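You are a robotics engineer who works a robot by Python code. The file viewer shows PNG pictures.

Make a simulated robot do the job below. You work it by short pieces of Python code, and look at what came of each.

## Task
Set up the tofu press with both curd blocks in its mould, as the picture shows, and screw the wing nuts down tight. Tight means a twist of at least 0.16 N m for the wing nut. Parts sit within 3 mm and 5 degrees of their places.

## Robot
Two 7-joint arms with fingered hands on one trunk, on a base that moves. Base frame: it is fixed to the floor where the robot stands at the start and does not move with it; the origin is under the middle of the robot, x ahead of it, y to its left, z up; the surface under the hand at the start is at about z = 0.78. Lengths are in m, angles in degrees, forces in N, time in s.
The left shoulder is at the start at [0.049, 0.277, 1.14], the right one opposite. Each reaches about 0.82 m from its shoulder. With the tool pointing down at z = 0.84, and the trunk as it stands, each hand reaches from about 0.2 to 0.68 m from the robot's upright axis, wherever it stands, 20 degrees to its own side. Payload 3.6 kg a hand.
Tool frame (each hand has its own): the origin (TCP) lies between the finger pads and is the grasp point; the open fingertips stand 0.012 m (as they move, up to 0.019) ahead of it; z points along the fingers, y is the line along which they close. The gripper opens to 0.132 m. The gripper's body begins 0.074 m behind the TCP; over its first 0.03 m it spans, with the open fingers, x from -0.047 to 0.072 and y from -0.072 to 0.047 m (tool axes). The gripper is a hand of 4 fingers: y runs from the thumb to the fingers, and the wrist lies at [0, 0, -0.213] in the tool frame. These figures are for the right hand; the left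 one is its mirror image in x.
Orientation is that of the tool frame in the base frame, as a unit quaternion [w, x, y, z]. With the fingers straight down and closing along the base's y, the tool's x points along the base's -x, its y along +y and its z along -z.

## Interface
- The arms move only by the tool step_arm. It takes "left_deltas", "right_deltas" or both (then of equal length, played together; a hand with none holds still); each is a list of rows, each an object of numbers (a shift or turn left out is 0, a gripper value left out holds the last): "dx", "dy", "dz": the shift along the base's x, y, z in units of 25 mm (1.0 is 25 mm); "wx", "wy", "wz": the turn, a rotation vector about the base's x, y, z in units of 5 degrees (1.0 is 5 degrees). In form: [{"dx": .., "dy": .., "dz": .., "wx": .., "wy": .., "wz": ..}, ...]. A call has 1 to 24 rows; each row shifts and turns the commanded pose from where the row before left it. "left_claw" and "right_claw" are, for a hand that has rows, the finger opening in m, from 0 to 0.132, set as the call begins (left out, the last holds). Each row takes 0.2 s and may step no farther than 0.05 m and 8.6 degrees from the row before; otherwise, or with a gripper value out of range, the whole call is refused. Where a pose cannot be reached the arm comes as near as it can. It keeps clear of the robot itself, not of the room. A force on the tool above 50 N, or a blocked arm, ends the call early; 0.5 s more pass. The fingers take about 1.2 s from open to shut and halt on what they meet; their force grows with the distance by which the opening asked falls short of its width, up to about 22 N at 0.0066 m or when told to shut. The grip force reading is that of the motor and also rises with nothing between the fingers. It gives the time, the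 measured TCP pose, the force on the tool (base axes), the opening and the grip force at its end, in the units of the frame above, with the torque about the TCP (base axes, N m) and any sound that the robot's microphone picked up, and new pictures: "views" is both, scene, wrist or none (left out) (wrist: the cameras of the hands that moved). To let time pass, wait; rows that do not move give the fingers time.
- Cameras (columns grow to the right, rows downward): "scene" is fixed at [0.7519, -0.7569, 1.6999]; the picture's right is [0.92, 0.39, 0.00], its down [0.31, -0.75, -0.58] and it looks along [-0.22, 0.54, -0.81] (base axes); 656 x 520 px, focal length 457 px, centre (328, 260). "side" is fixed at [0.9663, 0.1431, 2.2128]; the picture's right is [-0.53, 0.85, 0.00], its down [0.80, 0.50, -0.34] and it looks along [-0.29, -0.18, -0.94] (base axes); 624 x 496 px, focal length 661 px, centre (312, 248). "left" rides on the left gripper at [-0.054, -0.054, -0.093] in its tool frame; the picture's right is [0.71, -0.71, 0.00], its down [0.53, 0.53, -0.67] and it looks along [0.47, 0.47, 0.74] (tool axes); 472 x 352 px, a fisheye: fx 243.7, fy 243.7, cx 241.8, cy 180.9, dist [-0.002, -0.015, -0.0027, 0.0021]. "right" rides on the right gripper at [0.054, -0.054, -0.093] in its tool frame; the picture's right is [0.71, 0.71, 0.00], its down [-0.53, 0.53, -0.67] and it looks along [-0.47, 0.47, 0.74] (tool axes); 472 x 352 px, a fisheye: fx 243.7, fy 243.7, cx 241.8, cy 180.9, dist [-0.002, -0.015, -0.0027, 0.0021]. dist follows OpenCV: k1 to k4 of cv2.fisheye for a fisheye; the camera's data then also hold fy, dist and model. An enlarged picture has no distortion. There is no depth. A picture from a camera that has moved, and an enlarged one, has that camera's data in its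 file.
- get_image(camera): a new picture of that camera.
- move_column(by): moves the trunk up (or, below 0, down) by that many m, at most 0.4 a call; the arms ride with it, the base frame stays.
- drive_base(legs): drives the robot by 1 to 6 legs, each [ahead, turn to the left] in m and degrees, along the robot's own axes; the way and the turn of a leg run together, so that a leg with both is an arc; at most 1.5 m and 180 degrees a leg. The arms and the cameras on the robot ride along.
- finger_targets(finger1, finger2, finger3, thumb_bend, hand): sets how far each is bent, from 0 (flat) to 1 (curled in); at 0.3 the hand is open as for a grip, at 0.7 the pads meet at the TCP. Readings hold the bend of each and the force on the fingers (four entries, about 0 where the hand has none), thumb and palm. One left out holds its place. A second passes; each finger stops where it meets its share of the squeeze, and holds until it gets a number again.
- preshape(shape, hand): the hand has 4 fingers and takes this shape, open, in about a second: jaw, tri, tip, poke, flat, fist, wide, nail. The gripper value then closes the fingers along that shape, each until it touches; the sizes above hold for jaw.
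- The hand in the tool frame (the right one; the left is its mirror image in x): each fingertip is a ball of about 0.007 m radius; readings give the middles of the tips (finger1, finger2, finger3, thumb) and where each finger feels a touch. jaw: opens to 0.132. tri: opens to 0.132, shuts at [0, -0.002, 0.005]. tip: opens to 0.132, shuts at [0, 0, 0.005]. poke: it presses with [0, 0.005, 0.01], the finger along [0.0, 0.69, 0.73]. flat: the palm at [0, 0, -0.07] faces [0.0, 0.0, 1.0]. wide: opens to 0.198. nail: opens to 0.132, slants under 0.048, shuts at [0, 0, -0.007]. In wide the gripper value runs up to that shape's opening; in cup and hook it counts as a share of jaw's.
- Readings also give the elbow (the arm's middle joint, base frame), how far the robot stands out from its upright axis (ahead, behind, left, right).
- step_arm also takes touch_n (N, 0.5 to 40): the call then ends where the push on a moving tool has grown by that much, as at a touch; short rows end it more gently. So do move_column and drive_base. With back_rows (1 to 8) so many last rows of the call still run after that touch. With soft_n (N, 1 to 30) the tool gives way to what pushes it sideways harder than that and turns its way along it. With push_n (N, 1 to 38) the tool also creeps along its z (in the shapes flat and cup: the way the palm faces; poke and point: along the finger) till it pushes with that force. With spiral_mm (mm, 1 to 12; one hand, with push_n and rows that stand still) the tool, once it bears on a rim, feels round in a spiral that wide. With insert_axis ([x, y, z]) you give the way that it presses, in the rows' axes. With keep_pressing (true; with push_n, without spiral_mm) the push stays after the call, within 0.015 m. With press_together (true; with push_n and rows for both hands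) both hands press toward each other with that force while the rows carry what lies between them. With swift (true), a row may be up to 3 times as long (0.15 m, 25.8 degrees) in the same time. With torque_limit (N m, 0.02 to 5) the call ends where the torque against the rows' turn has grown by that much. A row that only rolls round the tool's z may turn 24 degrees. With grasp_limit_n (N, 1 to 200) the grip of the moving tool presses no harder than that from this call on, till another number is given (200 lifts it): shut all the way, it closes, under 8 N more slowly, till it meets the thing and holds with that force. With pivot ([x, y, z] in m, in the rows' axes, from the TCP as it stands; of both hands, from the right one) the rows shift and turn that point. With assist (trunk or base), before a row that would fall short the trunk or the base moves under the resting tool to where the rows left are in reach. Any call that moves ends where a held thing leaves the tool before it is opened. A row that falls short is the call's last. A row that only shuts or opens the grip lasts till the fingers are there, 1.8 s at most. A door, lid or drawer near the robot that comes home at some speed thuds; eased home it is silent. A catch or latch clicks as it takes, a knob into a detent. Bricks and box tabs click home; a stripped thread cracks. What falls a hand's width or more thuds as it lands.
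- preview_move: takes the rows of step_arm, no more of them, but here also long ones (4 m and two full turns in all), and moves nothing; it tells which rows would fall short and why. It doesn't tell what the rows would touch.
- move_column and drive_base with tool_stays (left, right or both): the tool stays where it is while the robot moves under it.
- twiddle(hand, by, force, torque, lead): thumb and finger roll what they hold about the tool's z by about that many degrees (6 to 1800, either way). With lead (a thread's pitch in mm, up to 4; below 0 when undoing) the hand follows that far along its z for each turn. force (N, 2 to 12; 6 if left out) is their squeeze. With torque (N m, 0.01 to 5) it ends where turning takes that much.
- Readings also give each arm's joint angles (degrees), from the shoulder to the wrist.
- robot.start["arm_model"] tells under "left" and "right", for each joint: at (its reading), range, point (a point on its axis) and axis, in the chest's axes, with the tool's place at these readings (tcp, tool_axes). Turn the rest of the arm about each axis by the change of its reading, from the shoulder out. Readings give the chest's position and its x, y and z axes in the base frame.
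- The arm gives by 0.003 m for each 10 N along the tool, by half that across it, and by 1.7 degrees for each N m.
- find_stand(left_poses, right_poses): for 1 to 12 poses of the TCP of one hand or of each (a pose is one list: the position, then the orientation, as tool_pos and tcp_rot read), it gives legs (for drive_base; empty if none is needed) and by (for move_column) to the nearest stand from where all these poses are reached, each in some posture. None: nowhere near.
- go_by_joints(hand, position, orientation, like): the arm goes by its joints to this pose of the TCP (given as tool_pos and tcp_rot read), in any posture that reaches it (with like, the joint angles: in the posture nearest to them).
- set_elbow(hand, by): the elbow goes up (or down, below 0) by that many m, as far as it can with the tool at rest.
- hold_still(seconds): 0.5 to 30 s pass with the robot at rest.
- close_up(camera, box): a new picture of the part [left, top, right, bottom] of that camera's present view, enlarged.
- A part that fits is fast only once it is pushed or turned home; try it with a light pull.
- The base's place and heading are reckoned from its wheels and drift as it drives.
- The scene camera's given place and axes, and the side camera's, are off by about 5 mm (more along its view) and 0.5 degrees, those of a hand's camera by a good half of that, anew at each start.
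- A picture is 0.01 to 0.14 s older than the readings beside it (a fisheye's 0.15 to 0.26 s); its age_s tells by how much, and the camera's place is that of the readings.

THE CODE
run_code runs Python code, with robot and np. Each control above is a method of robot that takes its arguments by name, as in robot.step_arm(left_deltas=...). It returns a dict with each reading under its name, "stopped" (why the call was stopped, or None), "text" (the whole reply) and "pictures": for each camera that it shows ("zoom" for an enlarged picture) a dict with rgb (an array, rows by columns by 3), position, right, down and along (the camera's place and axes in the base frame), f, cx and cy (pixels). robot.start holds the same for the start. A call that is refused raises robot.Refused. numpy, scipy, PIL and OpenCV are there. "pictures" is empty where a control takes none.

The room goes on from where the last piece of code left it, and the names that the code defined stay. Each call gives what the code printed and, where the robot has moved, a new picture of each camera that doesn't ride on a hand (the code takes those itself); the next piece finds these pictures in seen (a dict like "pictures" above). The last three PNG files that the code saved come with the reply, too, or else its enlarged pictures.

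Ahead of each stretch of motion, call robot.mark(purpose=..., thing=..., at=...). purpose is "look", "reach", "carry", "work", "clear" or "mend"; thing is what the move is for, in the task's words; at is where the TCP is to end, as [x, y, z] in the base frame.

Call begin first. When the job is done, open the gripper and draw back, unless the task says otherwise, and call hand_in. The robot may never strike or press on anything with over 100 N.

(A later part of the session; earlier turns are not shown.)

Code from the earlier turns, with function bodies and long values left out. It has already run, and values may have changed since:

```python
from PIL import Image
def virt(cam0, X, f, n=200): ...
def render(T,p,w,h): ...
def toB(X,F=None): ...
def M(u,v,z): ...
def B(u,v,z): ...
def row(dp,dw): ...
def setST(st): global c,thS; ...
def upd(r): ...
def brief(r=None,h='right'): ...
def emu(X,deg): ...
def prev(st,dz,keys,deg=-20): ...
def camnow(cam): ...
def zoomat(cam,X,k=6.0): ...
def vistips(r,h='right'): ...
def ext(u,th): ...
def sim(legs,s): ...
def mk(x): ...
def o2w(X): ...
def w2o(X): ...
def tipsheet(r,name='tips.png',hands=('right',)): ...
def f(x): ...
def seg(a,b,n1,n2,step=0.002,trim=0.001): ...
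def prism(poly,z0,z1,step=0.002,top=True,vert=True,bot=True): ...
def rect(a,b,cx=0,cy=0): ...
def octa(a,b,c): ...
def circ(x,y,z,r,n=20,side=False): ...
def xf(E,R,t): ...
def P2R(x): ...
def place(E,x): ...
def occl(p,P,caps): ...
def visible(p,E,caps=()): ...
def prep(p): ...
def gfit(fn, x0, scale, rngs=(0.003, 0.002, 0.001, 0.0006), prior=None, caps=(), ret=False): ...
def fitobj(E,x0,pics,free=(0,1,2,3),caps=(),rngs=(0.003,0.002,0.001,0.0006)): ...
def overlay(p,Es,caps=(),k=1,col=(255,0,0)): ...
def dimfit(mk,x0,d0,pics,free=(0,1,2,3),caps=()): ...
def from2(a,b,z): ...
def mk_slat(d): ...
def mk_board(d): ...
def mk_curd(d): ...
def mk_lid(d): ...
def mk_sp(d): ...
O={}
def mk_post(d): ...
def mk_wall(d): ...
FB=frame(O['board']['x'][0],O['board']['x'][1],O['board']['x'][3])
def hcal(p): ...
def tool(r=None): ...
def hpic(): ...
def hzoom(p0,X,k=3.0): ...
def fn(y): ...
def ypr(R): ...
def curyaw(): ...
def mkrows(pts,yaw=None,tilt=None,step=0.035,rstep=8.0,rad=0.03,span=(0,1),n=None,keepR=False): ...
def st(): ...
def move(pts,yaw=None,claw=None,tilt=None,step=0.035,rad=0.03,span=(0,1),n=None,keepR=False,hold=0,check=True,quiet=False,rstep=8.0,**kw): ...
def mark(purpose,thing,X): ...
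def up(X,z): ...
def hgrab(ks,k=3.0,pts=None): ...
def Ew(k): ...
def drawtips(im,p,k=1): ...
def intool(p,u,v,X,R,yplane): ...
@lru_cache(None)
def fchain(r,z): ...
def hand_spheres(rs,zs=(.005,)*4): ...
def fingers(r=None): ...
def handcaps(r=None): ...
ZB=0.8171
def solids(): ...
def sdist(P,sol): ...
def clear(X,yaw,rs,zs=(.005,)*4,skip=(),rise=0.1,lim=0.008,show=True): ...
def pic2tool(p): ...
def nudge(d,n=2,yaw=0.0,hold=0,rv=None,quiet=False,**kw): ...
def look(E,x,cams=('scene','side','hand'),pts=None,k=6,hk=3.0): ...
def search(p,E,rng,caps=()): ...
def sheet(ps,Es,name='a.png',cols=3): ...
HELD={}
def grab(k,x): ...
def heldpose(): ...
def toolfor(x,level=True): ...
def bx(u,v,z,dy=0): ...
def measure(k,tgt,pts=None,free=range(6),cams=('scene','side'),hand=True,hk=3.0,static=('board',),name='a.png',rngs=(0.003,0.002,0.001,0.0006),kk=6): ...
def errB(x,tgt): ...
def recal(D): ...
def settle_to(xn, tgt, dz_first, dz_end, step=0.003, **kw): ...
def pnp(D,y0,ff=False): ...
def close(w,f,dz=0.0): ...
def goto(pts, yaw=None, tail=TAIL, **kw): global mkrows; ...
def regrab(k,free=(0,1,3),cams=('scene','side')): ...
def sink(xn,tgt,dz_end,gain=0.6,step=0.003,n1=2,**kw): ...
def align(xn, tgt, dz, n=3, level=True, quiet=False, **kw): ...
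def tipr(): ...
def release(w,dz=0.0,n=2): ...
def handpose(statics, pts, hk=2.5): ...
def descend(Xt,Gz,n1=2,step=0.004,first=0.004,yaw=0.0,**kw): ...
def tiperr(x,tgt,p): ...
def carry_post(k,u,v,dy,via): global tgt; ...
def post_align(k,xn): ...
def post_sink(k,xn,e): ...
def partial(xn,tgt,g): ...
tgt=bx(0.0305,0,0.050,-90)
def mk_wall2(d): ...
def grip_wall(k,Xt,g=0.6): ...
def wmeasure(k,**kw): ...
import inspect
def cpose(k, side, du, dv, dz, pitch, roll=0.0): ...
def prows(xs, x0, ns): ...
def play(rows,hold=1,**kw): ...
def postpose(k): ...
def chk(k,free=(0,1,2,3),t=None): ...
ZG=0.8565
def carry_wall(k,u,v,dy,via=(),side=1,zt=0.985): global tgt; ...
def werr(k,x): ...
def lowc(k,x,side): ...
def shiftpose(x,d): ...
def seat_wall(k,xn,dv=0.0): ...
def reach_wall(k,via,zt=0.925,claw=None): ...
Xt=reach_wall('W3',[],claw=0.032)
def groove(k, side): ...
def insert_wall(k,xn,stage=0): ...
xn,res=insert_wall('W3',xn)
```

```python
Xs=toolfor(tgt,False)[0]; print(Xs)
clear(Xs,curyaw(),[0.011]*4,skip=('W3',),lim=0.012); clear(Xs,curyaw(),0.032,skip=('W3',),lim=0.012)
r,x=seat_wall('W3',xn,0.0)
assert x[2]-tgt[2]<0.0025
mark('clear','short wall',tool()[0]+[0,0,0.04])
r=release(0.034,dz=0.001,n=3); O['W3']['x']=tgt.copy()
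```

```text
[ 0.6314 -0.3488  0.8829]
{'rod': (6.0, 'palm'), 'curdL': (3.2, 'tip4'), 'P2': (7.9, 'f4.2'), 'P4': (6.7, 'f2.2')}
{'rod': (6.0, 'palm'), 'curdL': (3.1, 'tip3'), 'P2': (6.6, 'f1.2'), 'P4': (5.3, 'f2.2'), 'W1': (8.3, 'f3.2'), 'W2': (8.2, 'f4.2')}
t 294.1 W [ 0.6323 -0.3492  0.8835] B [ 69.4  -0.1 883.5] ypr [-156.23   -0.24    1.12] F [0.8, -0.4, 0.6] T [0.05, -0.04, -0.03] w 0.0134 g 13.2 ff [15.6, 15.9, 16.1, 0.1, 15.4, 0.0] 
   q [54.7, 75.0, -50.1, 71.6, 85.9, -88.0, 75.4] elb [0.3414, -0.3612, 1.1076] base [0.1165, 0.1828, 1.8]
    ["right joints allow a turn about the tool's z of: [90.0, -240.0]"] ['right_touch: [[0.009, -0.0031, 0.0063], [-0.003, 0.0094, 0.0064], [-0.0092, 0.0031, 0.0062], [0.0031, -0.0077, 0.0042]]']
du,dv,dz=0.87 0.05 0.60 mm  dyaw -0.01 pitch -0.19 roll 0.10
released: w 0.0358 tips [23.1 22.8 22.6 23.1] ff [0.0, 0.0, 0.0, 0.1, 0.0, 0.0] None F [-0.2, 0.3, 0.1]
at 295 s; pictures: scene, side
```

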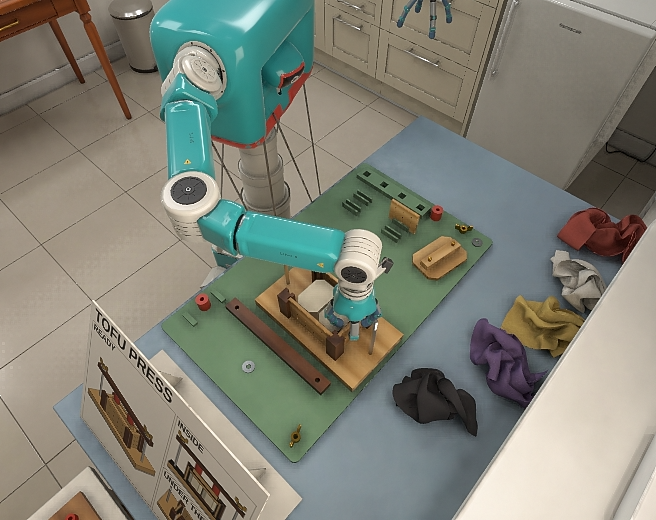

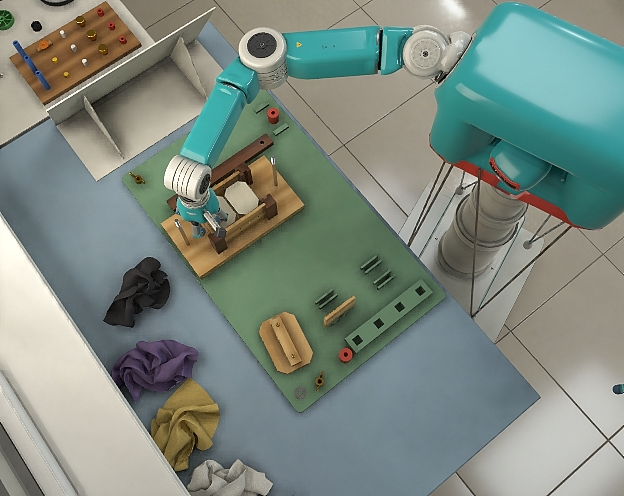

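```python
def reach_wall(k,via,zt=0.925,claw=None,yaw=-64.75):
    X0=tool()[0]; G=O[k]['x'][:3]; nm='long wall' if k in ('W1','W2') else 'short wall'
    mark('reach',nm,up(G,ZG))
    goto([up(X0,zt)]+via+[up(G,zt-0.01),up(G,0.876)],yaw=yaw,span=(0.25,0.9),step=0.035,rad=0.02,claw=claw); print(tipr())
    x=O[k]['x']; st_=[q for q in ('W1','W2','W3','W4') if abs(toB(O[q]['x'][:3])[1])>0.2]
    Xt,ps,Es=handpose(st_,[x[:3]+P2R(x)@[s,0,-0.02] for s in (-0.03,0.03)],hk=2)
    print('true err',np.round((toB(Xt)-toB(G))*1000,1)); sheet(ps,[Es]); return Xt
Xt=reach_wall('W4',[B(0.03,0.04,0.925)],yaw=-154.75)
chk('W3'); chk('curdL'); chk('curdR')
for k in ('P1','P2','P3','P4'): O[k]['x']=postpose(k)
```

```text
t 299.5 W [0.6354 0.0036 0.8767] B [-53.5 330.5 876.7] ypr [-154.81    0.05   -0.22] F [0.1, -0.3, -0.7] T [0.06, 0.0, 0.0] w 0.0345 g 0.0 ff [0.0, 0.0, 0.0, 0.0, 0.1, 0.0] 
   q [69.4, 42.9, -58.8, 87.7, 77.9, -94.6, 121.8] elb [0.452, -0.2217, 1.0713] base [0.1165, 0.1828, 1.8]
    ["right joints allow a turn about the tool's z of: [50.0, -290.0]"] []
   err [-0.2  0.9  0.7]
[23.9 23.8 24.5 23.1]
hand-cam shift [0.63 2.25 2.57] [-1.26  0.16  0.6 ] n=156 med=0.09mm in=74%
true err [-0.4  3.2 21.8]
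W3 B [68.98 -2.78 66.76] [-90.25   0.     0.  ] n=289 med=0.14mm in=73%
curdL B [30.59 -0.36 50.61] [-89.95   0.     0.  ] n=353 med=0.24mm in=57%
curdR B [-30.68   0.57  50.63] [90.44  0.    0.  ] n=376 med=0.25mm in=59%
P1 [-69.22  49.42 887.06] [-90.3   -0.24   0.12] n=359 med=0.10mm in=89%
P2 [ 69.14  49.15 887.11] [-179.3     0.17    0.1 ] n=404 med=0.06mm in=94%
P3 [-68.96 -48.87 887.14] [ 0.9  -0.07 -0.21] n=371 med=0.11mm in=90%
P4 [ 69.28 -49.25 887.07] [89.95  0.18 -0.18] n=420 med=0.06mm in=95%
at 300 s; pictures: scene, side, a.png
```

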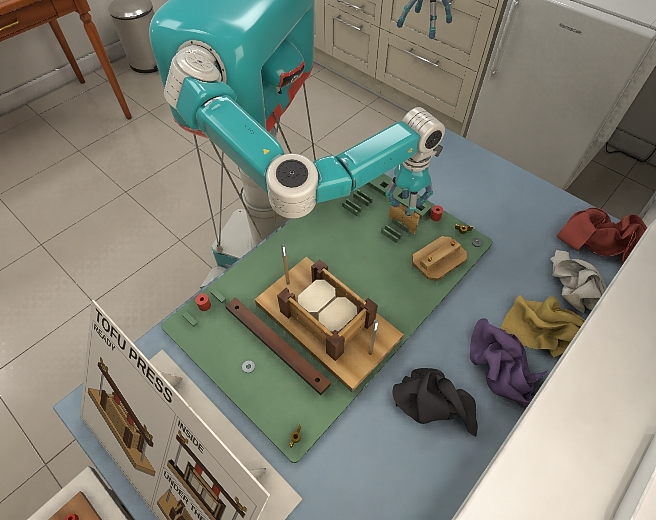

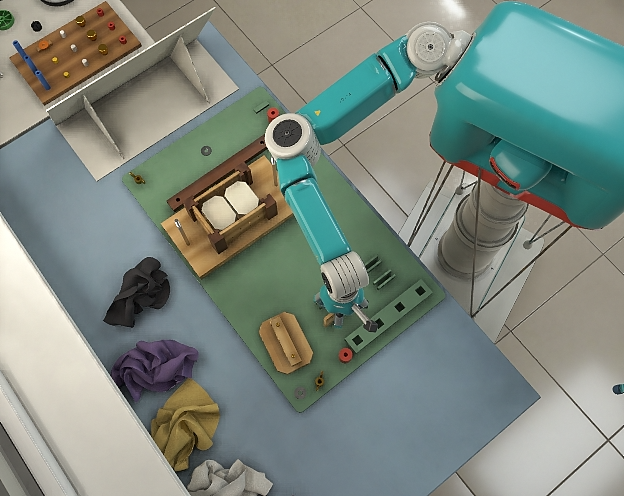

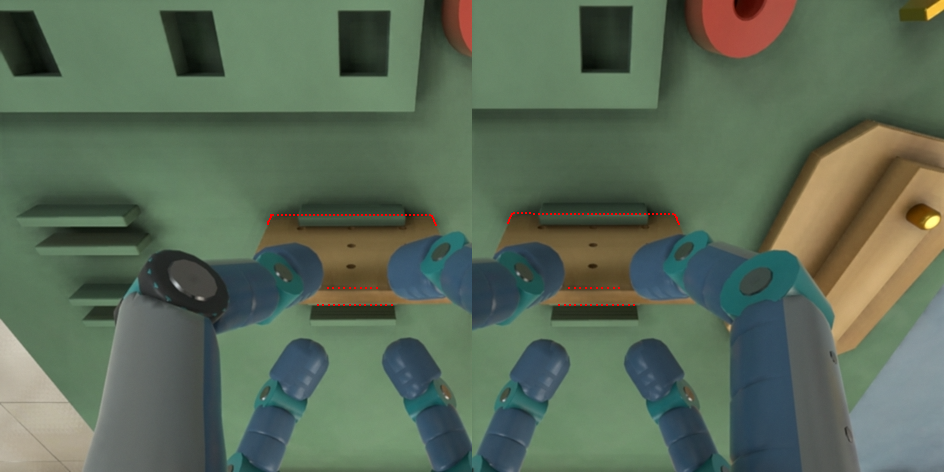

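```python
Xt=tool()[0]+[0.0003,0,-0.0019]
x=grip_wall('W4',Xt,g=0.7)
print(HELD['dy'])
xn=carry_wall('W4',-0.069,0,90,via=[B(-0.05,0.12,0.985)])
print(groove('W4',1),groove('W4',-1))
```

```text
t 301.1 W [0.6365 0.0023 0.8575] B [-52.1 329.7 857.5] ypr [-154.7     0.03   -0.11] F [0.2, -0.3, 0.0] T [0.0, 0.03, 0.02] w 0.0331 g 0.1 ff [0.0, 0.1, 0.0, 0.1, 0.0, 0.1] 
   q [67.9, 42.2, -59.5, 87.0, 76.4, -92.9, 121.3] elb [0.4525, -0.2238, 1.061] base [0.1165, 0.1828, 1.8]
    ["right joints allow a turn about the tool's z of: [50.0, -290.0]"] []
   err [1.3 0.  1. ] tips [22.8 22.8 21.8 22.6]
t 302.7 W [0.6365 0.0023 0.8576] B [-52.1 329.7 857.6] ypr [-154.7    -0.09   -0.14] F [0.8, -0.1, -0.4] T [0.0, 0.0, 0.0] w 0.0085 g 14.0 ff [12.7, 13.4, 14.8, 0.0, 15.2, 0.0] 
   q [67.9, 42.3, -59.5, 87.0, 76.4, -93.0, 121.3] elb [0.4525, -0.2238, 1.061] base [0.1165, 0.1828, 1.8]
    ["right joints allow a turn about the tool's z of: [50.0, -290.0]"] ['right_mean force: [-0.2, -0.02, -0.02]', 'right_touch: [[0.0083, 0.0031, 0.0048], [0.0026, 0.0083, 0.0051], [-0.0087, -0.0031, 0.006], [-0.0039, -0.0079, 0.0051]]']
[11.4 11.9 11.6 10.2]
moved du,dv,dz=0.50 -0.13 0.17 mm  dyaw 0.33 pitch -1.06 roll 0.03 n=215 med=0.08mm in=91%
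in hand [-0.7 -0.5 -0.1] 135.28
135.28401799361524
yaw -66.19983316361856
t 308.9 W [ 0.5037 -0.296   0.9617] B [-69.7   3.7 961.7] ypr [-66.42  -2.71  -2.88] F [0.4, 0.6, -0.1] T [-0.01, -0.01, -0.01] w 0.0082 g 13.5 ff [13.4, 14.5, 16.7, 0.0, 17.9, 0.0] 
   q [46.7, 98.8, -42.3, 111.2, 98.2, -89.6, 5.9] elb [0.2428, -0.3966, 1.1858] base [0.1165, 0.1828, 1.8]
    ["right joints allow a turn about the tool's z of: [160.0, -170.0]"] ['right_touch: [[0.008, 0.0027, 0.0063], [0.003, 0.0091, 0.0046], [-0.0088, -0.0026, 0.0051], [-0.0027, -0.0066, 0.005]]']
   err [-0.6  0.2 -1. ]
pred-tgt du,dv,dz=-0.64 3.26 76.70 mm  dyaw -0.28 pitch 3.95 roll 0.14
fixed-tgt du,dv,dz=-0.05 2.70 77.34 mm  dyaw -0.39 pitch 1.80 roll 0.76 n=253 med=0.08mm in=85%
bottom corners (along,across,z) [ 0.6   1.25 78.64] [ 0.55  0.69 76.11]
('P1', np.float64(0.00022075970504516716), np.float64(0.001084994614033323)) ('P3', np.float64(-4.127272956372564e-05), np.float64(0.0005345031278796847))
at 309 s; pictures: scene, side, a.png
```

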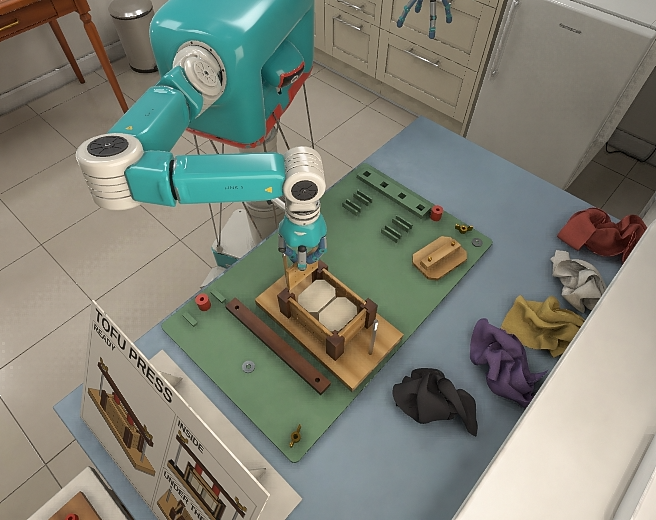

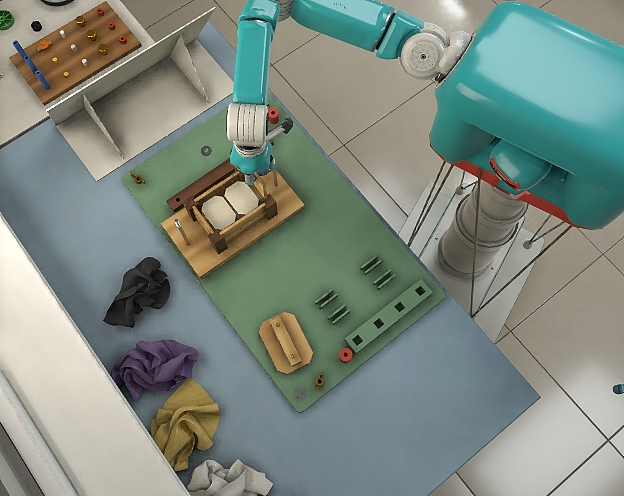

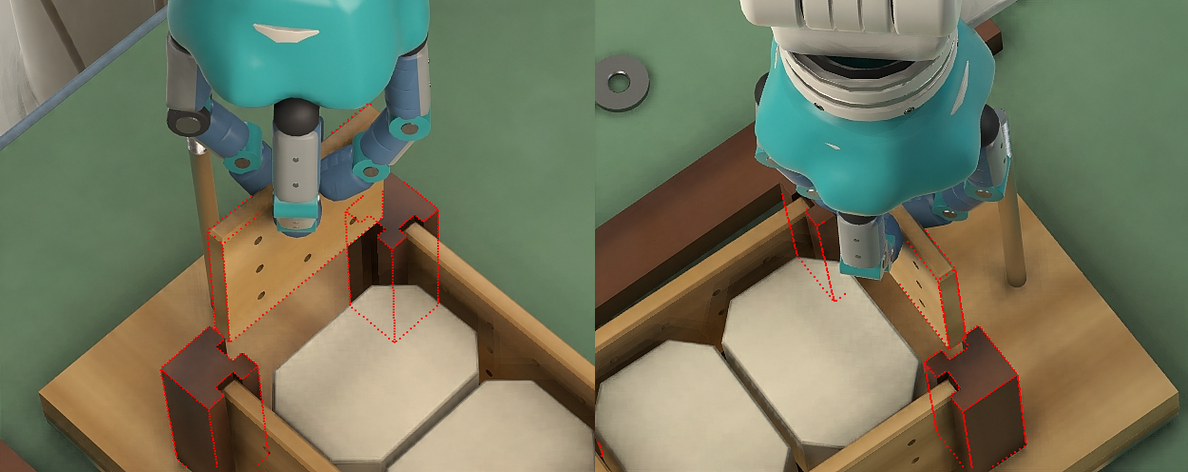

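```python
src=inspect.getsource(insert_wall).replace("def insert_wall(k,xn,stage=0):","def insert_wall(k,xn,stage=0,first=True):").replace("if it and abs(e)","if (it or not first) and abs(e)")
exec(src)
mark('work','short wall',toolfor(tgt,False)[0])
x1=cpose('W4',1,-0.0003,0.00035,0.0713,4.0,0.3)
r=play(prows([x1],xn,[3])); xn=wmeasure('W4')
xn,res=insert_wall('W4',xn,first=False); print(res)
```

```text
t 310.2 W [ 0.5031 -0.2925  0.9606] B [-71.5   6.7 960.6] ypr [-65.98  -4.37  -4.  ] F [-0.7, -0.4, -0.3] T [0.0, 0.01, 0.0] w 0.0082 g 13.9 ff [13.3, 14.6, 16.8, 0.1, 18.0, 0.0] 
   q [47.5, 97.6, -42.6, 112.2, 96.0, -91.5, 7.4] elb [0.2463, -0.3998, 1.1839] base [0.1165, 0.1828, 1.8]
    ["right joints allow a turn about the tool's z of: [160.0, -180.0]"] ['right_touch: [[0.0083, 0.0031, 0.0057], [0.0031, 0.0094, 0.0045], [-0.009, -0.0028, 0.0057], [-0.0019, -0.0071, 0.0055]]']
pred-tgt du,dv,dz=-1.86 5.79 76.28 mm  dyaw -0.05 pitch 3.76 roll 0.37
fixed-tgt du,dv,dz=-0.68 4.73 75.81 mm  dyaw 0.06 pitch 3.65 roll 0.42 n=252 med=0.10mm in=87%
bottom corners (along,across,z) [ 0.48  1.13 78.52] [ 0.31  1.21 73.38]
t 311.5 W [ 0.5052 -0.2945  0.9562] B [-68.8   5.6 956.2] ypr [-65.98  -4.37  -4.  ] F [0.5, -0.8, -1.1] T [0.01, -0.03, 0.0] w 0.008 g 14.1 ff [12.9, 14.6, 16.8, 0.0, 18.5, 0.0] 
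   q [47.2, 97.2, -42.8, 111.9, 95.5, -91.1, 7.3] elb [0.2488, -0.3988, 1.1849] base [0.1165, 0.1828, 1.8]
    ["right joints allow a turn about the tool's z of: [160.0, -180.0]"] ['right_touch: [[0.0082, 0.0033, 0.0061], [0.0034, 0.0083, 0.0057], [-0.0087, -0.0026, 0.0056], [-0.0022, -0.0074, 0.0046]]']
pred-tgt du,dv,dz=2.00 3.61 71.41 mm  dyaw 0.06 pitch 3.65 roll 0.42
fixed-tgt du,dv,dz=0.71 4.54 71.55 mm  dyaw 0.15 pitch 3.57 roll 0.27 n=251 med=0.10mm in=85%
bottom corners (along,across,z) [ 0.38 -0.5  74.2 ] [ 0.22 -0.29 69.17]
t 312.6 W [ 0.5039 -0.2955  0.9574] B [-69.7   4.2 957.4] ypr [-65.98  -4.37  -4.  ] F [-0.7, 0.0, -0.8] T [-0.01, 0.0, -0.02] w 0.0082 g 14.2 ff [13.2, 14.8, 17.7, 0.0, 19.2, 0.0] 
   q [47.2, 97.6, -42.6, 111.9, 95.9, -91.2, 7.1] elb [0.2491, -0.3992, 1.1829] base [0.1165, 0.1828, 1.8]
    ["right joints allow a turn about the tool's z of: [160.0, -180.0]"] ['right_touch: [[0.008, 0.0026, 0.0072], [0.0033, 0.0094, 0.0048], [-0.009, -0.0026, 0.0058], [-0.0016, -0.007, 0.0048]]']
pred-tgt du,dv,dz=-0.15 3.14 72.75 mm  dyaw 0.15 pitch 3.57 roll 0.27
fixed-tgt du,dv,dz=0.24 3.50 74.06 mm  dyaw 0.11 pitch 3.68 roll 0.24 n=248 med=0.08mm in=84%
bottom corners (along,across,z) [-0.78 -0.04 76.79] [-0.95  0.11 71.61]
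t 314.1 W [ 0.5047 -0.2943  0.9534] B [-69.4   5.6 953.4] ypr [-65.98  -4.37  -4.  ] F [0.0, -0.3, -0.5] T [-0.02, 0.02, -0.01] w 0.0081 g 13.9 ff [12.5, 14.2, 17.6, 0.0, 19.3, 0.1] 
   q [46.9, 97.1, -42.9, 112.0, 95.3, -90.8, 7.3] elb [0.2457, -0.3995, 1.1822] base [0.1165, 0.1828, 1.8]
    ["right joints allow a turn about the tool's z of: [160.0, -180.0]"] ['right_touch: [[0.0079, 0.0025, 0.0055], [0.0037, 0.0091, 0.0047], [-0.0094, -0.0032, 0.006], [-0.0022, -0.0074, 0.0053]]']
pred-tgt du,dv,dz=0.56 4.90 70.06 mm  dyaw 0.11 pitch 3.68 roll 0.24
fixed-tgt du,dv,dz=0.68 4.48 69.22 mm  dyaw 0.20 pitch 3.70 roll 0.31 n=251 med=0.11mm in=86%
bottom corners (along,across,z) [ 0.18 -0.46 71.97] [ 0.01 -0.19 66.76]
t 316.2 W [ 0.5032 -0.2981  0.937 ] B [-69.4   1.5 937. ] ypr [-66.04  -2.37  -1.33] F [-1.0, 0.5, -0.2] T [-0.01, 0.01, -0.01] w 0.0094 g 13.8 ff [12.5, 13.9, 18.0, 0.1, 19.5, 0.0] 
   q [42.9, 99.4, -43.2, 111.9, 96.8, -83.7, 4.9] elb [0.2379, -0.3992, 1.1857] base [0.1165, 0.1828, 1.8]
    ["right joints allow a turn about the tool's z of: [160.0, -170.0]"] ['right_touch: [[0.008, 0.0027, 0.006], [0.0027, 0.0094, 0.0053], [-0.0088, -0.0036, 0.0065], [-0.0023, -0.008, 0.0052]]']
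pred-tgt du,dv,dz=0.63 0.35 52.77 mm  dyaw 0.27 pitch 0.40 roll -0.17
fixed-tgt du,dv,dz=0.43 0.12 51.89 mm  dyaw 0.05 pitch 0.47 roll 0.28 n=227 med=0.12mm in=72%
bottom corners (along,across,z) [-0.44 -0.12 52.22] [-0.44 -0.06 51.56]
in
at 316 s; pictures: scene, side, a.png
```

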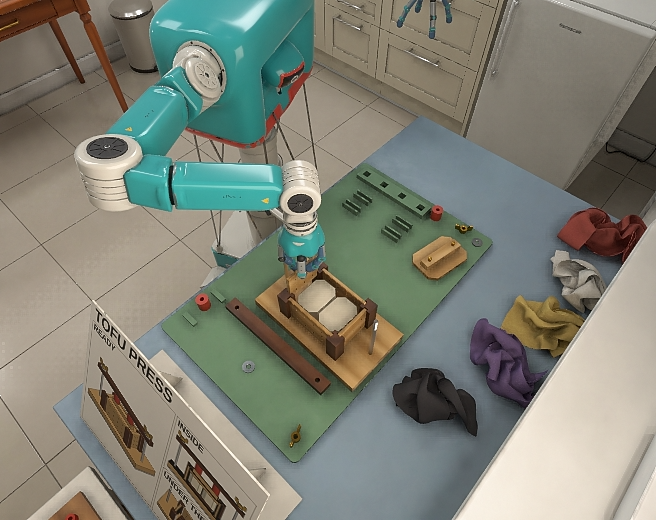

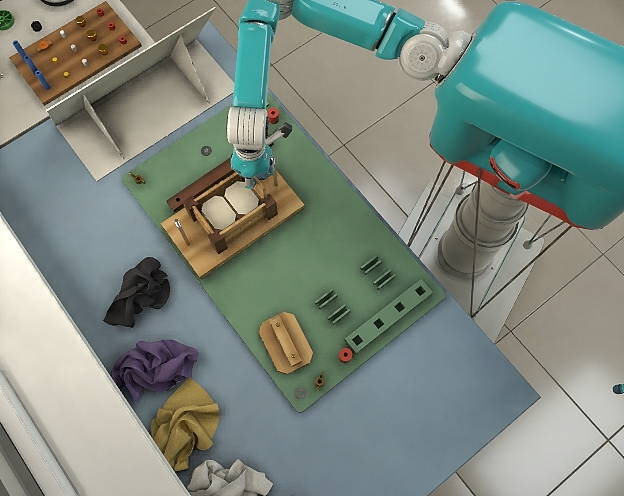

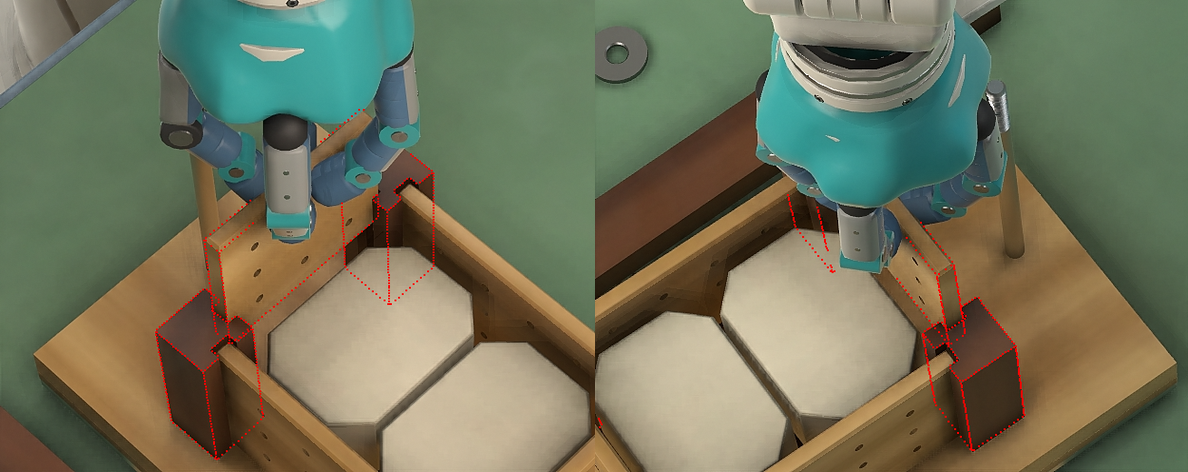

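```python
r,x=seat_wall('W4',xn,0.0)
assert x[2]-tgt[2]<0.0025
mark('clear','short wall',tool()[0]+[0,0,0.04])
r=release(0.036,dz=0.001,n=3); O['W4']['x']=tgt.copy()
print(O['lid']['x'],O['lid'].get('d'))
G=up(O['lid']['x'][:3],0.8145)
clear(G,-76.1,0.055,lim=0.012)
clear(B(0,0,ZB+0.076),-155.9,0.055,skip=('lid',),lim=0.012)
```

```text
t 319.5 W [ 0.5025 -0.2984  0.884 ] B [-70.   1. 884.] ypr [-66.05  -2.22  -0.88] F [0.3, 1.2, 1.5] T [-0.01, -0.02, 0.02] w 0.0092 g 14.0 ff [12.2, 13.9, 18.6, 0.1, 19.9, 0.0] 
   q [40.4, 96.9, -49.1, 112.2, 91.6, -76.2, 6.1] elb [0.2415, -0.3979, 1.1695] base [0.1165, 0.1828, 1.8]
    ["right joints allow a turn about the tool's z of: [160.0, -170.0]"] ['right_touch: [[0.0078, 0.0035, 0.0049], [0.0029, 0.0097, 0.0051], [-0.0089, -0.0027, 0.0067], [-0.0025, -0.0081, 0.005]]']
du,dv,dz=-0.12 -0.41 -1.12 mm  dyaw 0.05 pitch 0.05 roll 0.08
released: w 0.0372 tips [25.6 24.8 24.2 25.5] ff [0.0, 0.1, 0.0, 0.1, 0.0, 0.1] None F [0.0, 0.2, -0.9]
[ 0.7496 -0.0626  0.8151 58.8888  0.      0.    ] [0.1079 0.0239 0.0161 0.1254 0.0855 0.0159 0.0095]
{'lid': (5.0, 'tip2'), 'lidplate': (3.4, 'tip1')}
{'W1': (10.3, 'f3.2'), 'W2': (10.3, 'f1.2')}
at 321 s; pictures: scene, side
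```

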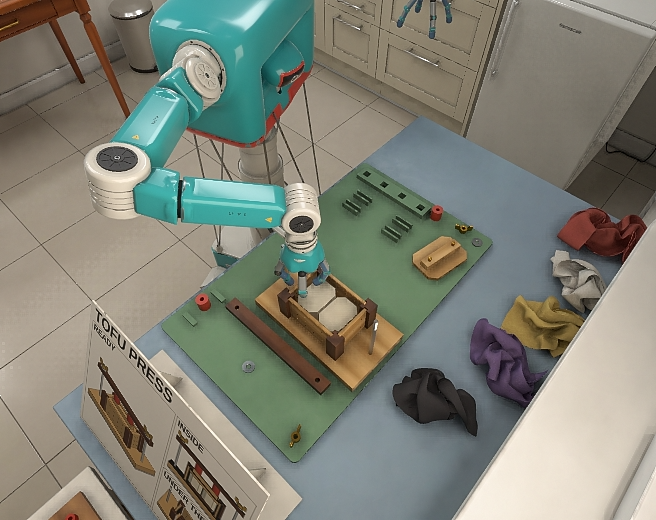

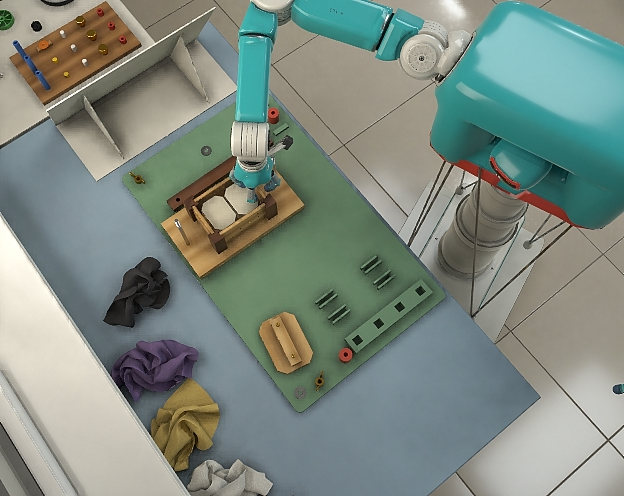

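```python
X0=tool()[0]; c=clear(X0,curyaw(),0.056,skip=('W4',),lim=0.012)
assert min([v[0] for v in c.values()]+[9])>1.5
G=up(O['lid']['x'][:3],0.8145); mark('reach','lid',G)
goto([up(X0,0.925),B(-0.03,0.05,0.925),B(0.02,0.16,0.915),up(G,0.885),up(G,0.836)],yaw=-76.1,span=(0.2,0.9),claw=0.056,rad=0.025); print(tipr())
x=O['lid']['x']; Xt,ps,Es=handpose(['lid'],[x[:3]+P2R(x)@[s,0,-0.01] for s in (-0.04,0.04)],hk=2)
print('true err',np.round((toB(Xt)-toB(G))*1000,1)); sheet(ps,[Es])
for k in ('W1','W2','W3','W4'): chk(k,free=(2,3))
chk('curdL'); chk('curdR')
for k in ('P1','P2','P3','P4'): O[k]['x']=postpose(k)
ims=[]
for cam in ('scene','side'):
    X=B(0,0,ZB+0.05); t=zoomat(cam,X,5); p=virt(camnow(cam),X,2600*(1 if cam=='scene' else 1.45),600); ims.append(Image.fromarray(render([t],p,600,600)))
sh=Image.new('RGB',(1200,600)); [sh.paste(im,(i*600,0)) for i,im in enumerate(ims)]; sh.save('b.png')
```

```text
{'rod': (6.9, 'palm'), 'curdR': (4.7, 'tip2'), 'P1': (7.8, 'f1.2'), 'P3': (8.7, 'f4.2'), 'W1': (4.2, 'f3.2'), 'W2': (3.1, 'f2.2')}
t 324.8 W [ 0.7466 -0.0607  0.8359] B [ 73.3 310.1 835.9] ypr [-75.77   0.03   0.41] F [0.0, -0.2, 0.9] T [-0.01, -0.01, 0.0] w 0.0557 g 0.1 ff [0.1, 0.1, 0.0, 0.0, 0.0, 0.1] 
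   q [73.0, 31.8, -57.1, 44.8, 73.1, -87.4, 12.0] elb [0.4719, -0.1631, 1.0713] base [0.1165, 0.1828, 1.8]
    ["right joints allow a turn about the tool's z of: [160.0, -180.0]"] []
   err [-3.4  0.7 -0.1]
[34.9 34.2 34.4 34.8]
hand-cam shift [-1.28 -0.56  0.79] [-0.12 -0.23  0.15] n=348 med=0.06mm in=88%
true err [-4.4 -0.3 22.2]
W1 B [ -0.   -49.    68.46] [-0.32  0.    0.  ] n=402 med=0.35mm in=47%
W2 B [ 0.   49.   68.09] [-0.35  0.    0.  ] n=379 med=0.33mm in=48%
W3 B [69.   0.  66.8] [-89.74   0.     0.  ] n=278 med=0.24mm in=56%
W4 B [-69.    -0.    67.06] [90.15  0.    0.  ] n=287 med=0.26mm in=57%
curdL B [30.6  -0.35 50.54] [-90.02   0.     0.  ] n=346 med=0.24mm in=56%
curdR B [-30.63   0.61  50.41] [90.85  0.    0.  ] n=375 med=0.31mm in=49%
P1 [-69.4   49.42 887.07] [-90.43  -0.03   0.28] n=345 med=0.10mm in=79%
P2 [ 69.15  49.15 887.12] [-179.28    0.17    0.1 ] n=405 med=0.05mm in=95%
P3 [-69.11 -48.78 887.13] [ 0.02 -0.08 -0.25] n=361 med=0.11mm in=88%
P4 [ 69.28 -49.27 887.11] [89.98  0.19 -0.18] n=419 med=0.07mm in=95%
at 325 s; pictures: scene, side, a.png, b.png
```

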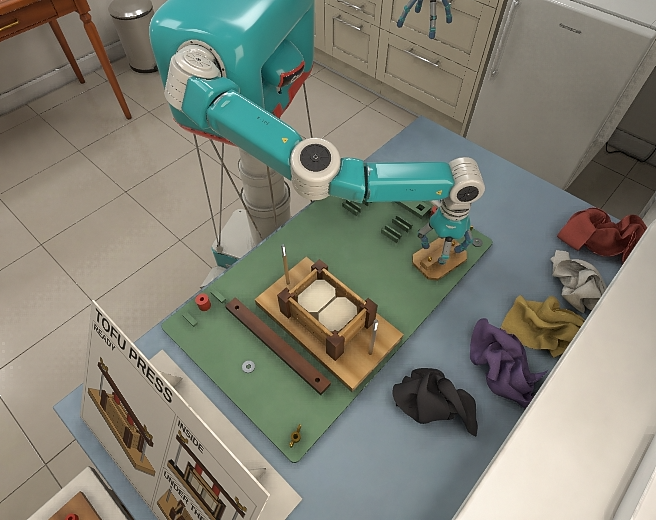

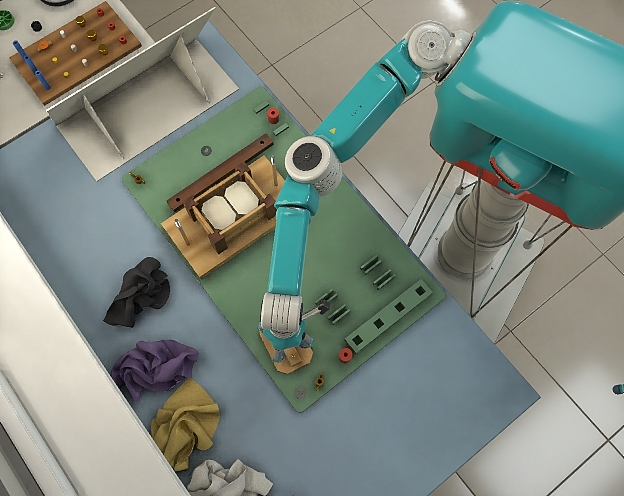

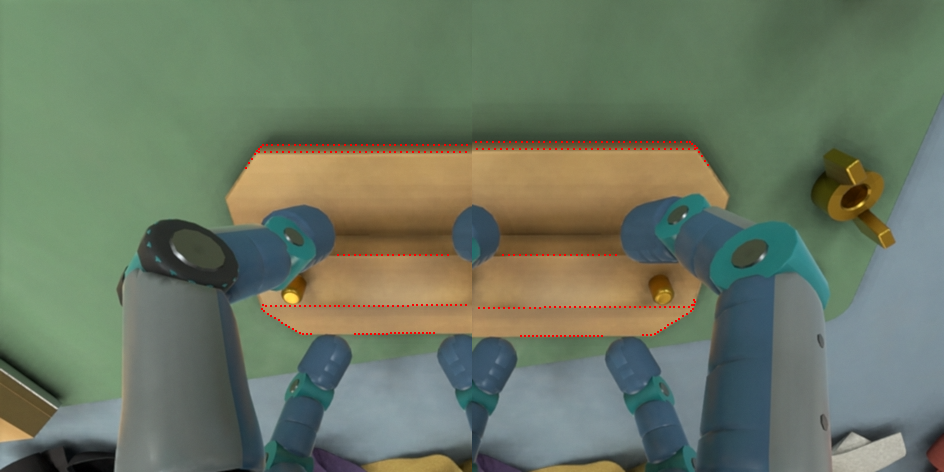

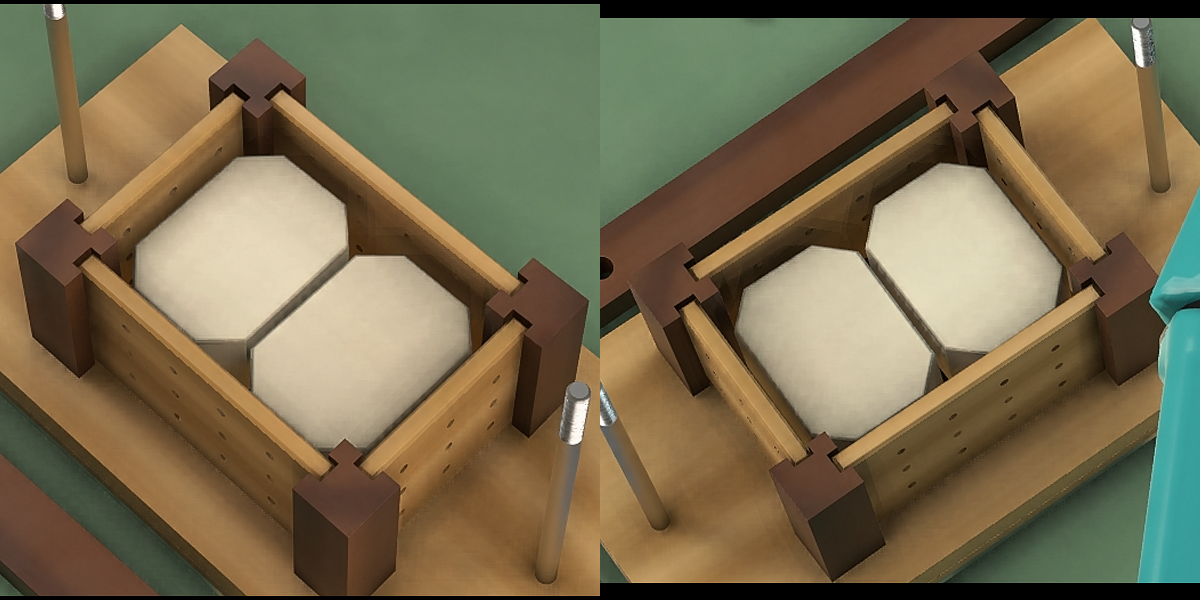

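```python
Xm=Xt.copy(); Xm[:2]=G[:2]+0.85*(Xt[:2]-G[:2]); Xm[2]=(Xt[2]+tool()[0][2])/2
print(robot.preview_move(right_deltas=[row(G-Xm,[0,0,0])])['text'].split('\n')[0])
r=descend(Xm,G,n1=2,step=0.005,touch_n=3); assert not r.get('stopped')
Xt,ps,Es=handpose(['lid'],[x[:3]+P2R(x)@[s,0,-0.01] for s in (-0.04,0.04)],hk=2)
print('true err',np.round((toB(Xt)-toB(G))*1000,1)); sheet(ps,[Es])
```

```text
every row is in reach
t 326.5 W [ 0.7511 -0.0612  0.8141] B [ 77.7 311.3 814.1] ypr [-75.86   0.03   0.41] F [-0.1, -0.1, 0.2] T [0.01, 0.0, 0.0] w 0.0557 g 0.0 ff [0.0, 0.0, 0.0, 0.0, 0.0, 0.0] 
   q [72.6, 28.7, -57.4, 38.5, 72.3, -84.7, 8.8] elb [0.4733, -0.1481, 1.0628] base [0.1165, 0.1828, 1.8]
    ["right joints allow a turn about the tool's z of: [160.0, -180.0]"] []
   err [ 1.   1.9 -0.4] tips [34.9 34.2 34.4 34.8]
hand-cam shift [-0.32  0.21  1.57] [-0.35  0.11  0.01] n=316 med=0.07mm in=87%
true err [0.6 1.9 1.1]
at 326 s; pictures: scene, side, a.png
```

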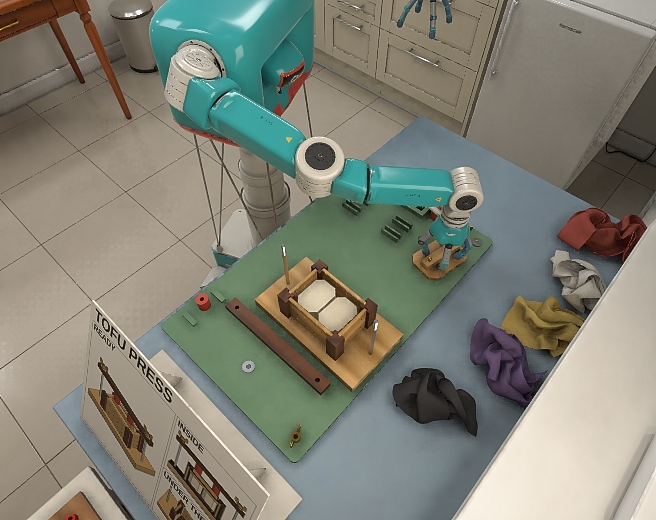

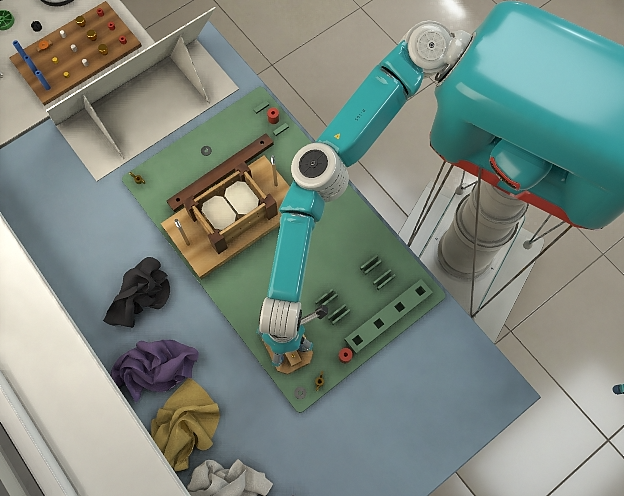

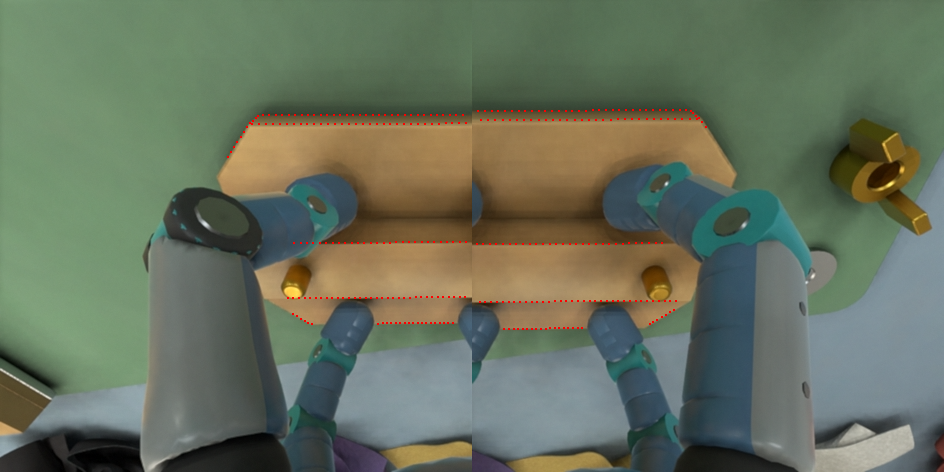

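```python
close(0.0,16,dz=-0.0005); print(tipr())
x,ps=regrab('lid',free=(0,1,2,3)); O['lid']['x']=x
tgt=bx(0,0,0.0763,0); Xh,yh,T=toolfor(tgt+[0,0,0.026,0,0,0],False); print(yh)
mark('carry','lid',toolfor(tgt,False)[0]); X0=tool()[0]
goto([X0+[-0.004,-0.003,0.035],B(0.06,0.23,0.93),B(0.01,0.06,0.945),up(Xh,0.945),Xh],yaw=yh,span=(0.15,0.85),rad=0.03,tail=[0.006,0.004,0.003,0.002])
xn=measure('lid',tgt,pts=[[0,0,-0.015]],hand=False,static=('P1','P2','P3','P4'),rngs=(0.004,0.003,0.002,0.001,0.0006)); grab('lid',xn)
```

```text
t 328.1 W [ 0.7519 -0.0627  0.8136] B [ 79.  310.2 813.6] ypr [-75.93   0.12   0.34] F [-0.2, 0.3, -0.1] T [0.0, -0.01, 0.01] w 0.0354 g 16.0 ff [14.7, 14.2, 15.3, 0.1, 15.1, 0.0] 
   q [72.5, 28.7, -57.4, 38.5, 72.3, -84.6, 8.8] elb [0.4714, -0.1485, 1.0622] base [0.1165, 0.1828, 1.8]
    ["right joints allow a turn about the tool's z of: [160.0, -180.0]"] ['right_mean force: [0.26, -0.01, 0.53]', 'right_touch: [[0.0213, 0.003, 0.0049], [0.0034, 0.0181, 0.0055], [-0.0184, -0.0033, 0.0044], [-0.0034, -0.0205, 0.004]]']
[23.1 21.2 21.4 23.5]
moved du,dv,dz=0.57 -0.08 0.18 mm  dyaw -0.10 pitch 0.00 roll 0.00 n=450 med=0.12mm in=81%
in hand [ 0.3 -1.8 -1.8] 134.73
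-155.64412166098978
t 332.8 W [ 0.5679 -0.3263  0.918 ] B [  1.1  -1.7 918. ] ypr [-156.09   -0.16    0.2 ] F [-0.3, 0.4, -0.9] T [0.01, -0.04, -0.04] w 0.0354 g 16.3 ff [16.5, 16.0, 18.4, 0.1, 17.8, 0.0] 
   q [46.5, 87.4, -43.3, 92.9, 92.5, -88.4, 85.0] elb [0.2843, -0.3884, 1.1404] base [0.1165, 0.1828, 1.8]
    ["right joints allow a turn about the tool's z of: [80.0, -250.0]"] ['right_touch: [[0.0212, 0.0034, 0.0056], [0.0031, 0.0191, 0.0051], [-0.0179, -0.0033, 0.0062], [-0.0034, -0.0202, 0.0037]]']
   err [-0.  -0.2  0.3]
pred-tgt du,dv,dz=-0.01 -0.19 26.33 mm  dyaw -0.45 pitch 0.30 roll -0.10
fixed-tgt du,dv,dz=-0.65 -0.32 28.25 mm  dyaw -0.54 pitch -0.05 roll 0.40 n=515 med=0.15mm in=76%
at 333 s; pictures: scene, side, a.png
```

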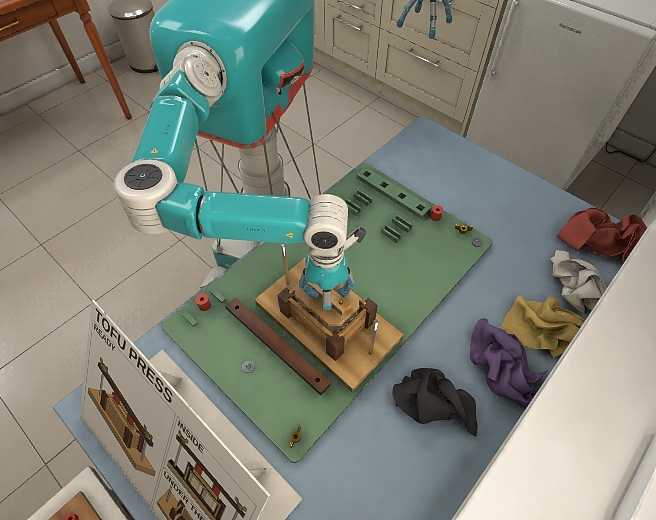

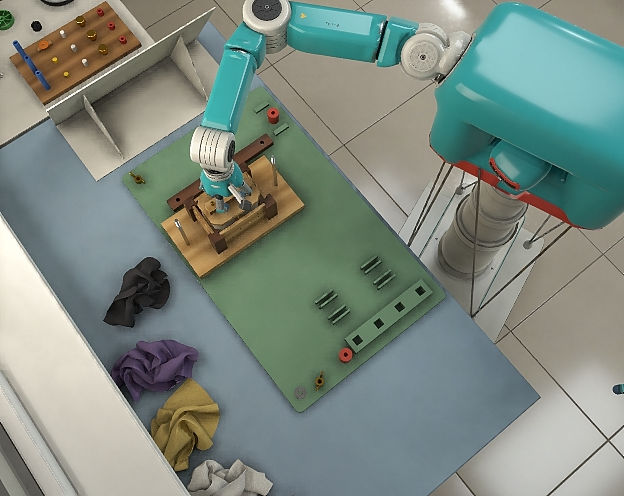

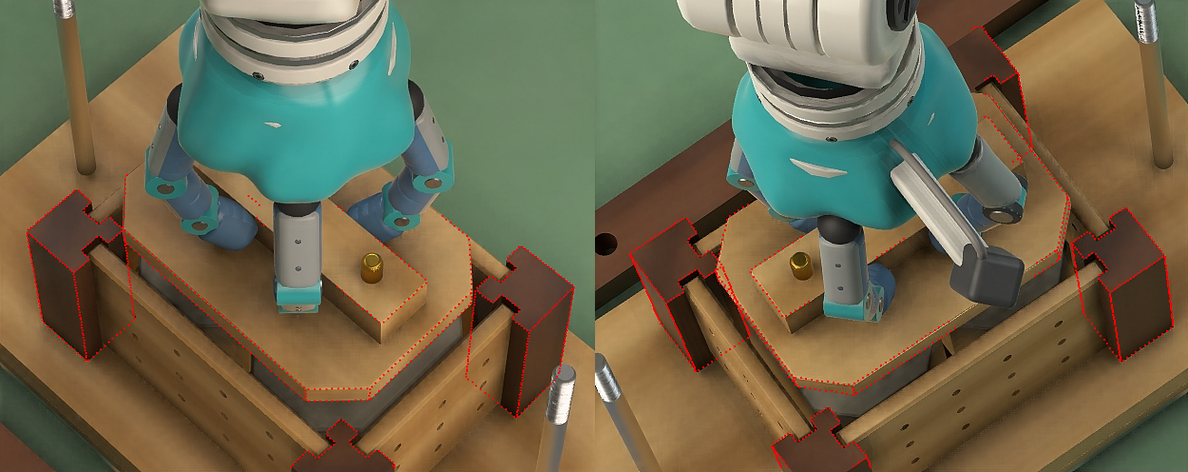

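```python
t2=tgt.copy(); t2[:3]+=0.0001*FB[2]
r=sink(xn,t2,0.005,gain=0.7,step=0.004,touch_n=3)
xn=measure('lid',tgt,pts=[[0,0,-0.015]],hand=False,static=('P1','P2','P3','P4')); grab('lid',xn)
if not r.get('stopped') and np.linalg.norm(xn[:2]-tgt[:2])<0.0012:
    r=sink(xn,t2,-0.0012,gain=0.6,step=0.002,touch_n=3)
    xn=measure('lid',tgt,pts=[[0,0,-0.015]],hand=False,static=('P1','P2','P3','P4')); grab('lid',xn)
```

```text
t 335.1 W [ 0.5666 -0.3251  0.894 ] B [ -0.6  -1.  894. ] ypr [-155.62   -0.11   -0.02] F [0.8, 0.9, -0.5] T [0.01, -0.01, 0.04] w 0.0353 g 15.9 ff [16.3, 15.6, 18.2, 0.1, 17.3, 0.1] 
   q [44.4, 86.0, -44.1, 92.7, 90.8, -85.7, 84.6] elb [0.2819, -0.3895, 1.1314] base [0.1165, 0.1828, 1.8]
    ["right joints allow a turn about the tool's z of: [80.0, -250.0]"] ['right_touch: [[0.0212, 0.0026, 0.0052], [0.0024, 0.019, 0.0051], [-0.0182, -0.0031, 0.0061], [-0.0032, -0.0217, 0.0043]]']
pred-tgt du,dv,dz=-2.29 0.31 4.25 mm  dyaw -0.07 pitch 0.08 roll 0.59
fixed-tgt du,dv,dz=-0.71 0.19 3.76 mm  dyaw -0.23 pitch -0.08 roll -0.07 n=455 med=0.13mm in=82%
STOPPED: stopped in row 5 (right hand): the force on the tool changed by as much as was asked; the commanded pose now lies on the row's line, as far along as the tool got
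t 336.7 W [ 0.5686 -0.326   0.8922] B [  1.6  -1.2 892.2] ypr [-155.62   -0.14    0.09] F [0.0, -0.4, -0.3] T [0.01, 0.02, -0.02] w 0.0354 g 16.4 ff [16.8, 15.9, 18.8, 0.0, 17.9, 0.1] 
   q [44.3, 85.7, -44.2, 92.3, 90.6, -85.6, 84.3] elb [0.2842, -0.3899, 1.1274] base [0.1165, 0.1828, 1.8]
    ["right joints allow a turn about the tool's z of: [80.0, -250.0]", "stopped in row 5 (right hand): the force on the tool changed by as much as was asked; the commanded pose now lies on the row's line, as far along as the tool got"] ['right_touch: [[0.0216, 0.0033, 0.0051], [0.003, 0.0191, 0.0062], [-0.0183, -0.0031, 0.0056], [-0.0029, -0.0207, 0.0039]]']
pred-tgt du,dv,dz=1.48 0.07 1.96 mm  dyaw -0.23 pitch -0.14 roll -0.17
fixed-tgt du,dv,dz=0.41 -0.65 1.42 mm  dyaw -0.00 pitch -0.42 roll 0.07 n=427 med=0.17mm in=71%
at 337 s; pictures: scene, side, a.png
```

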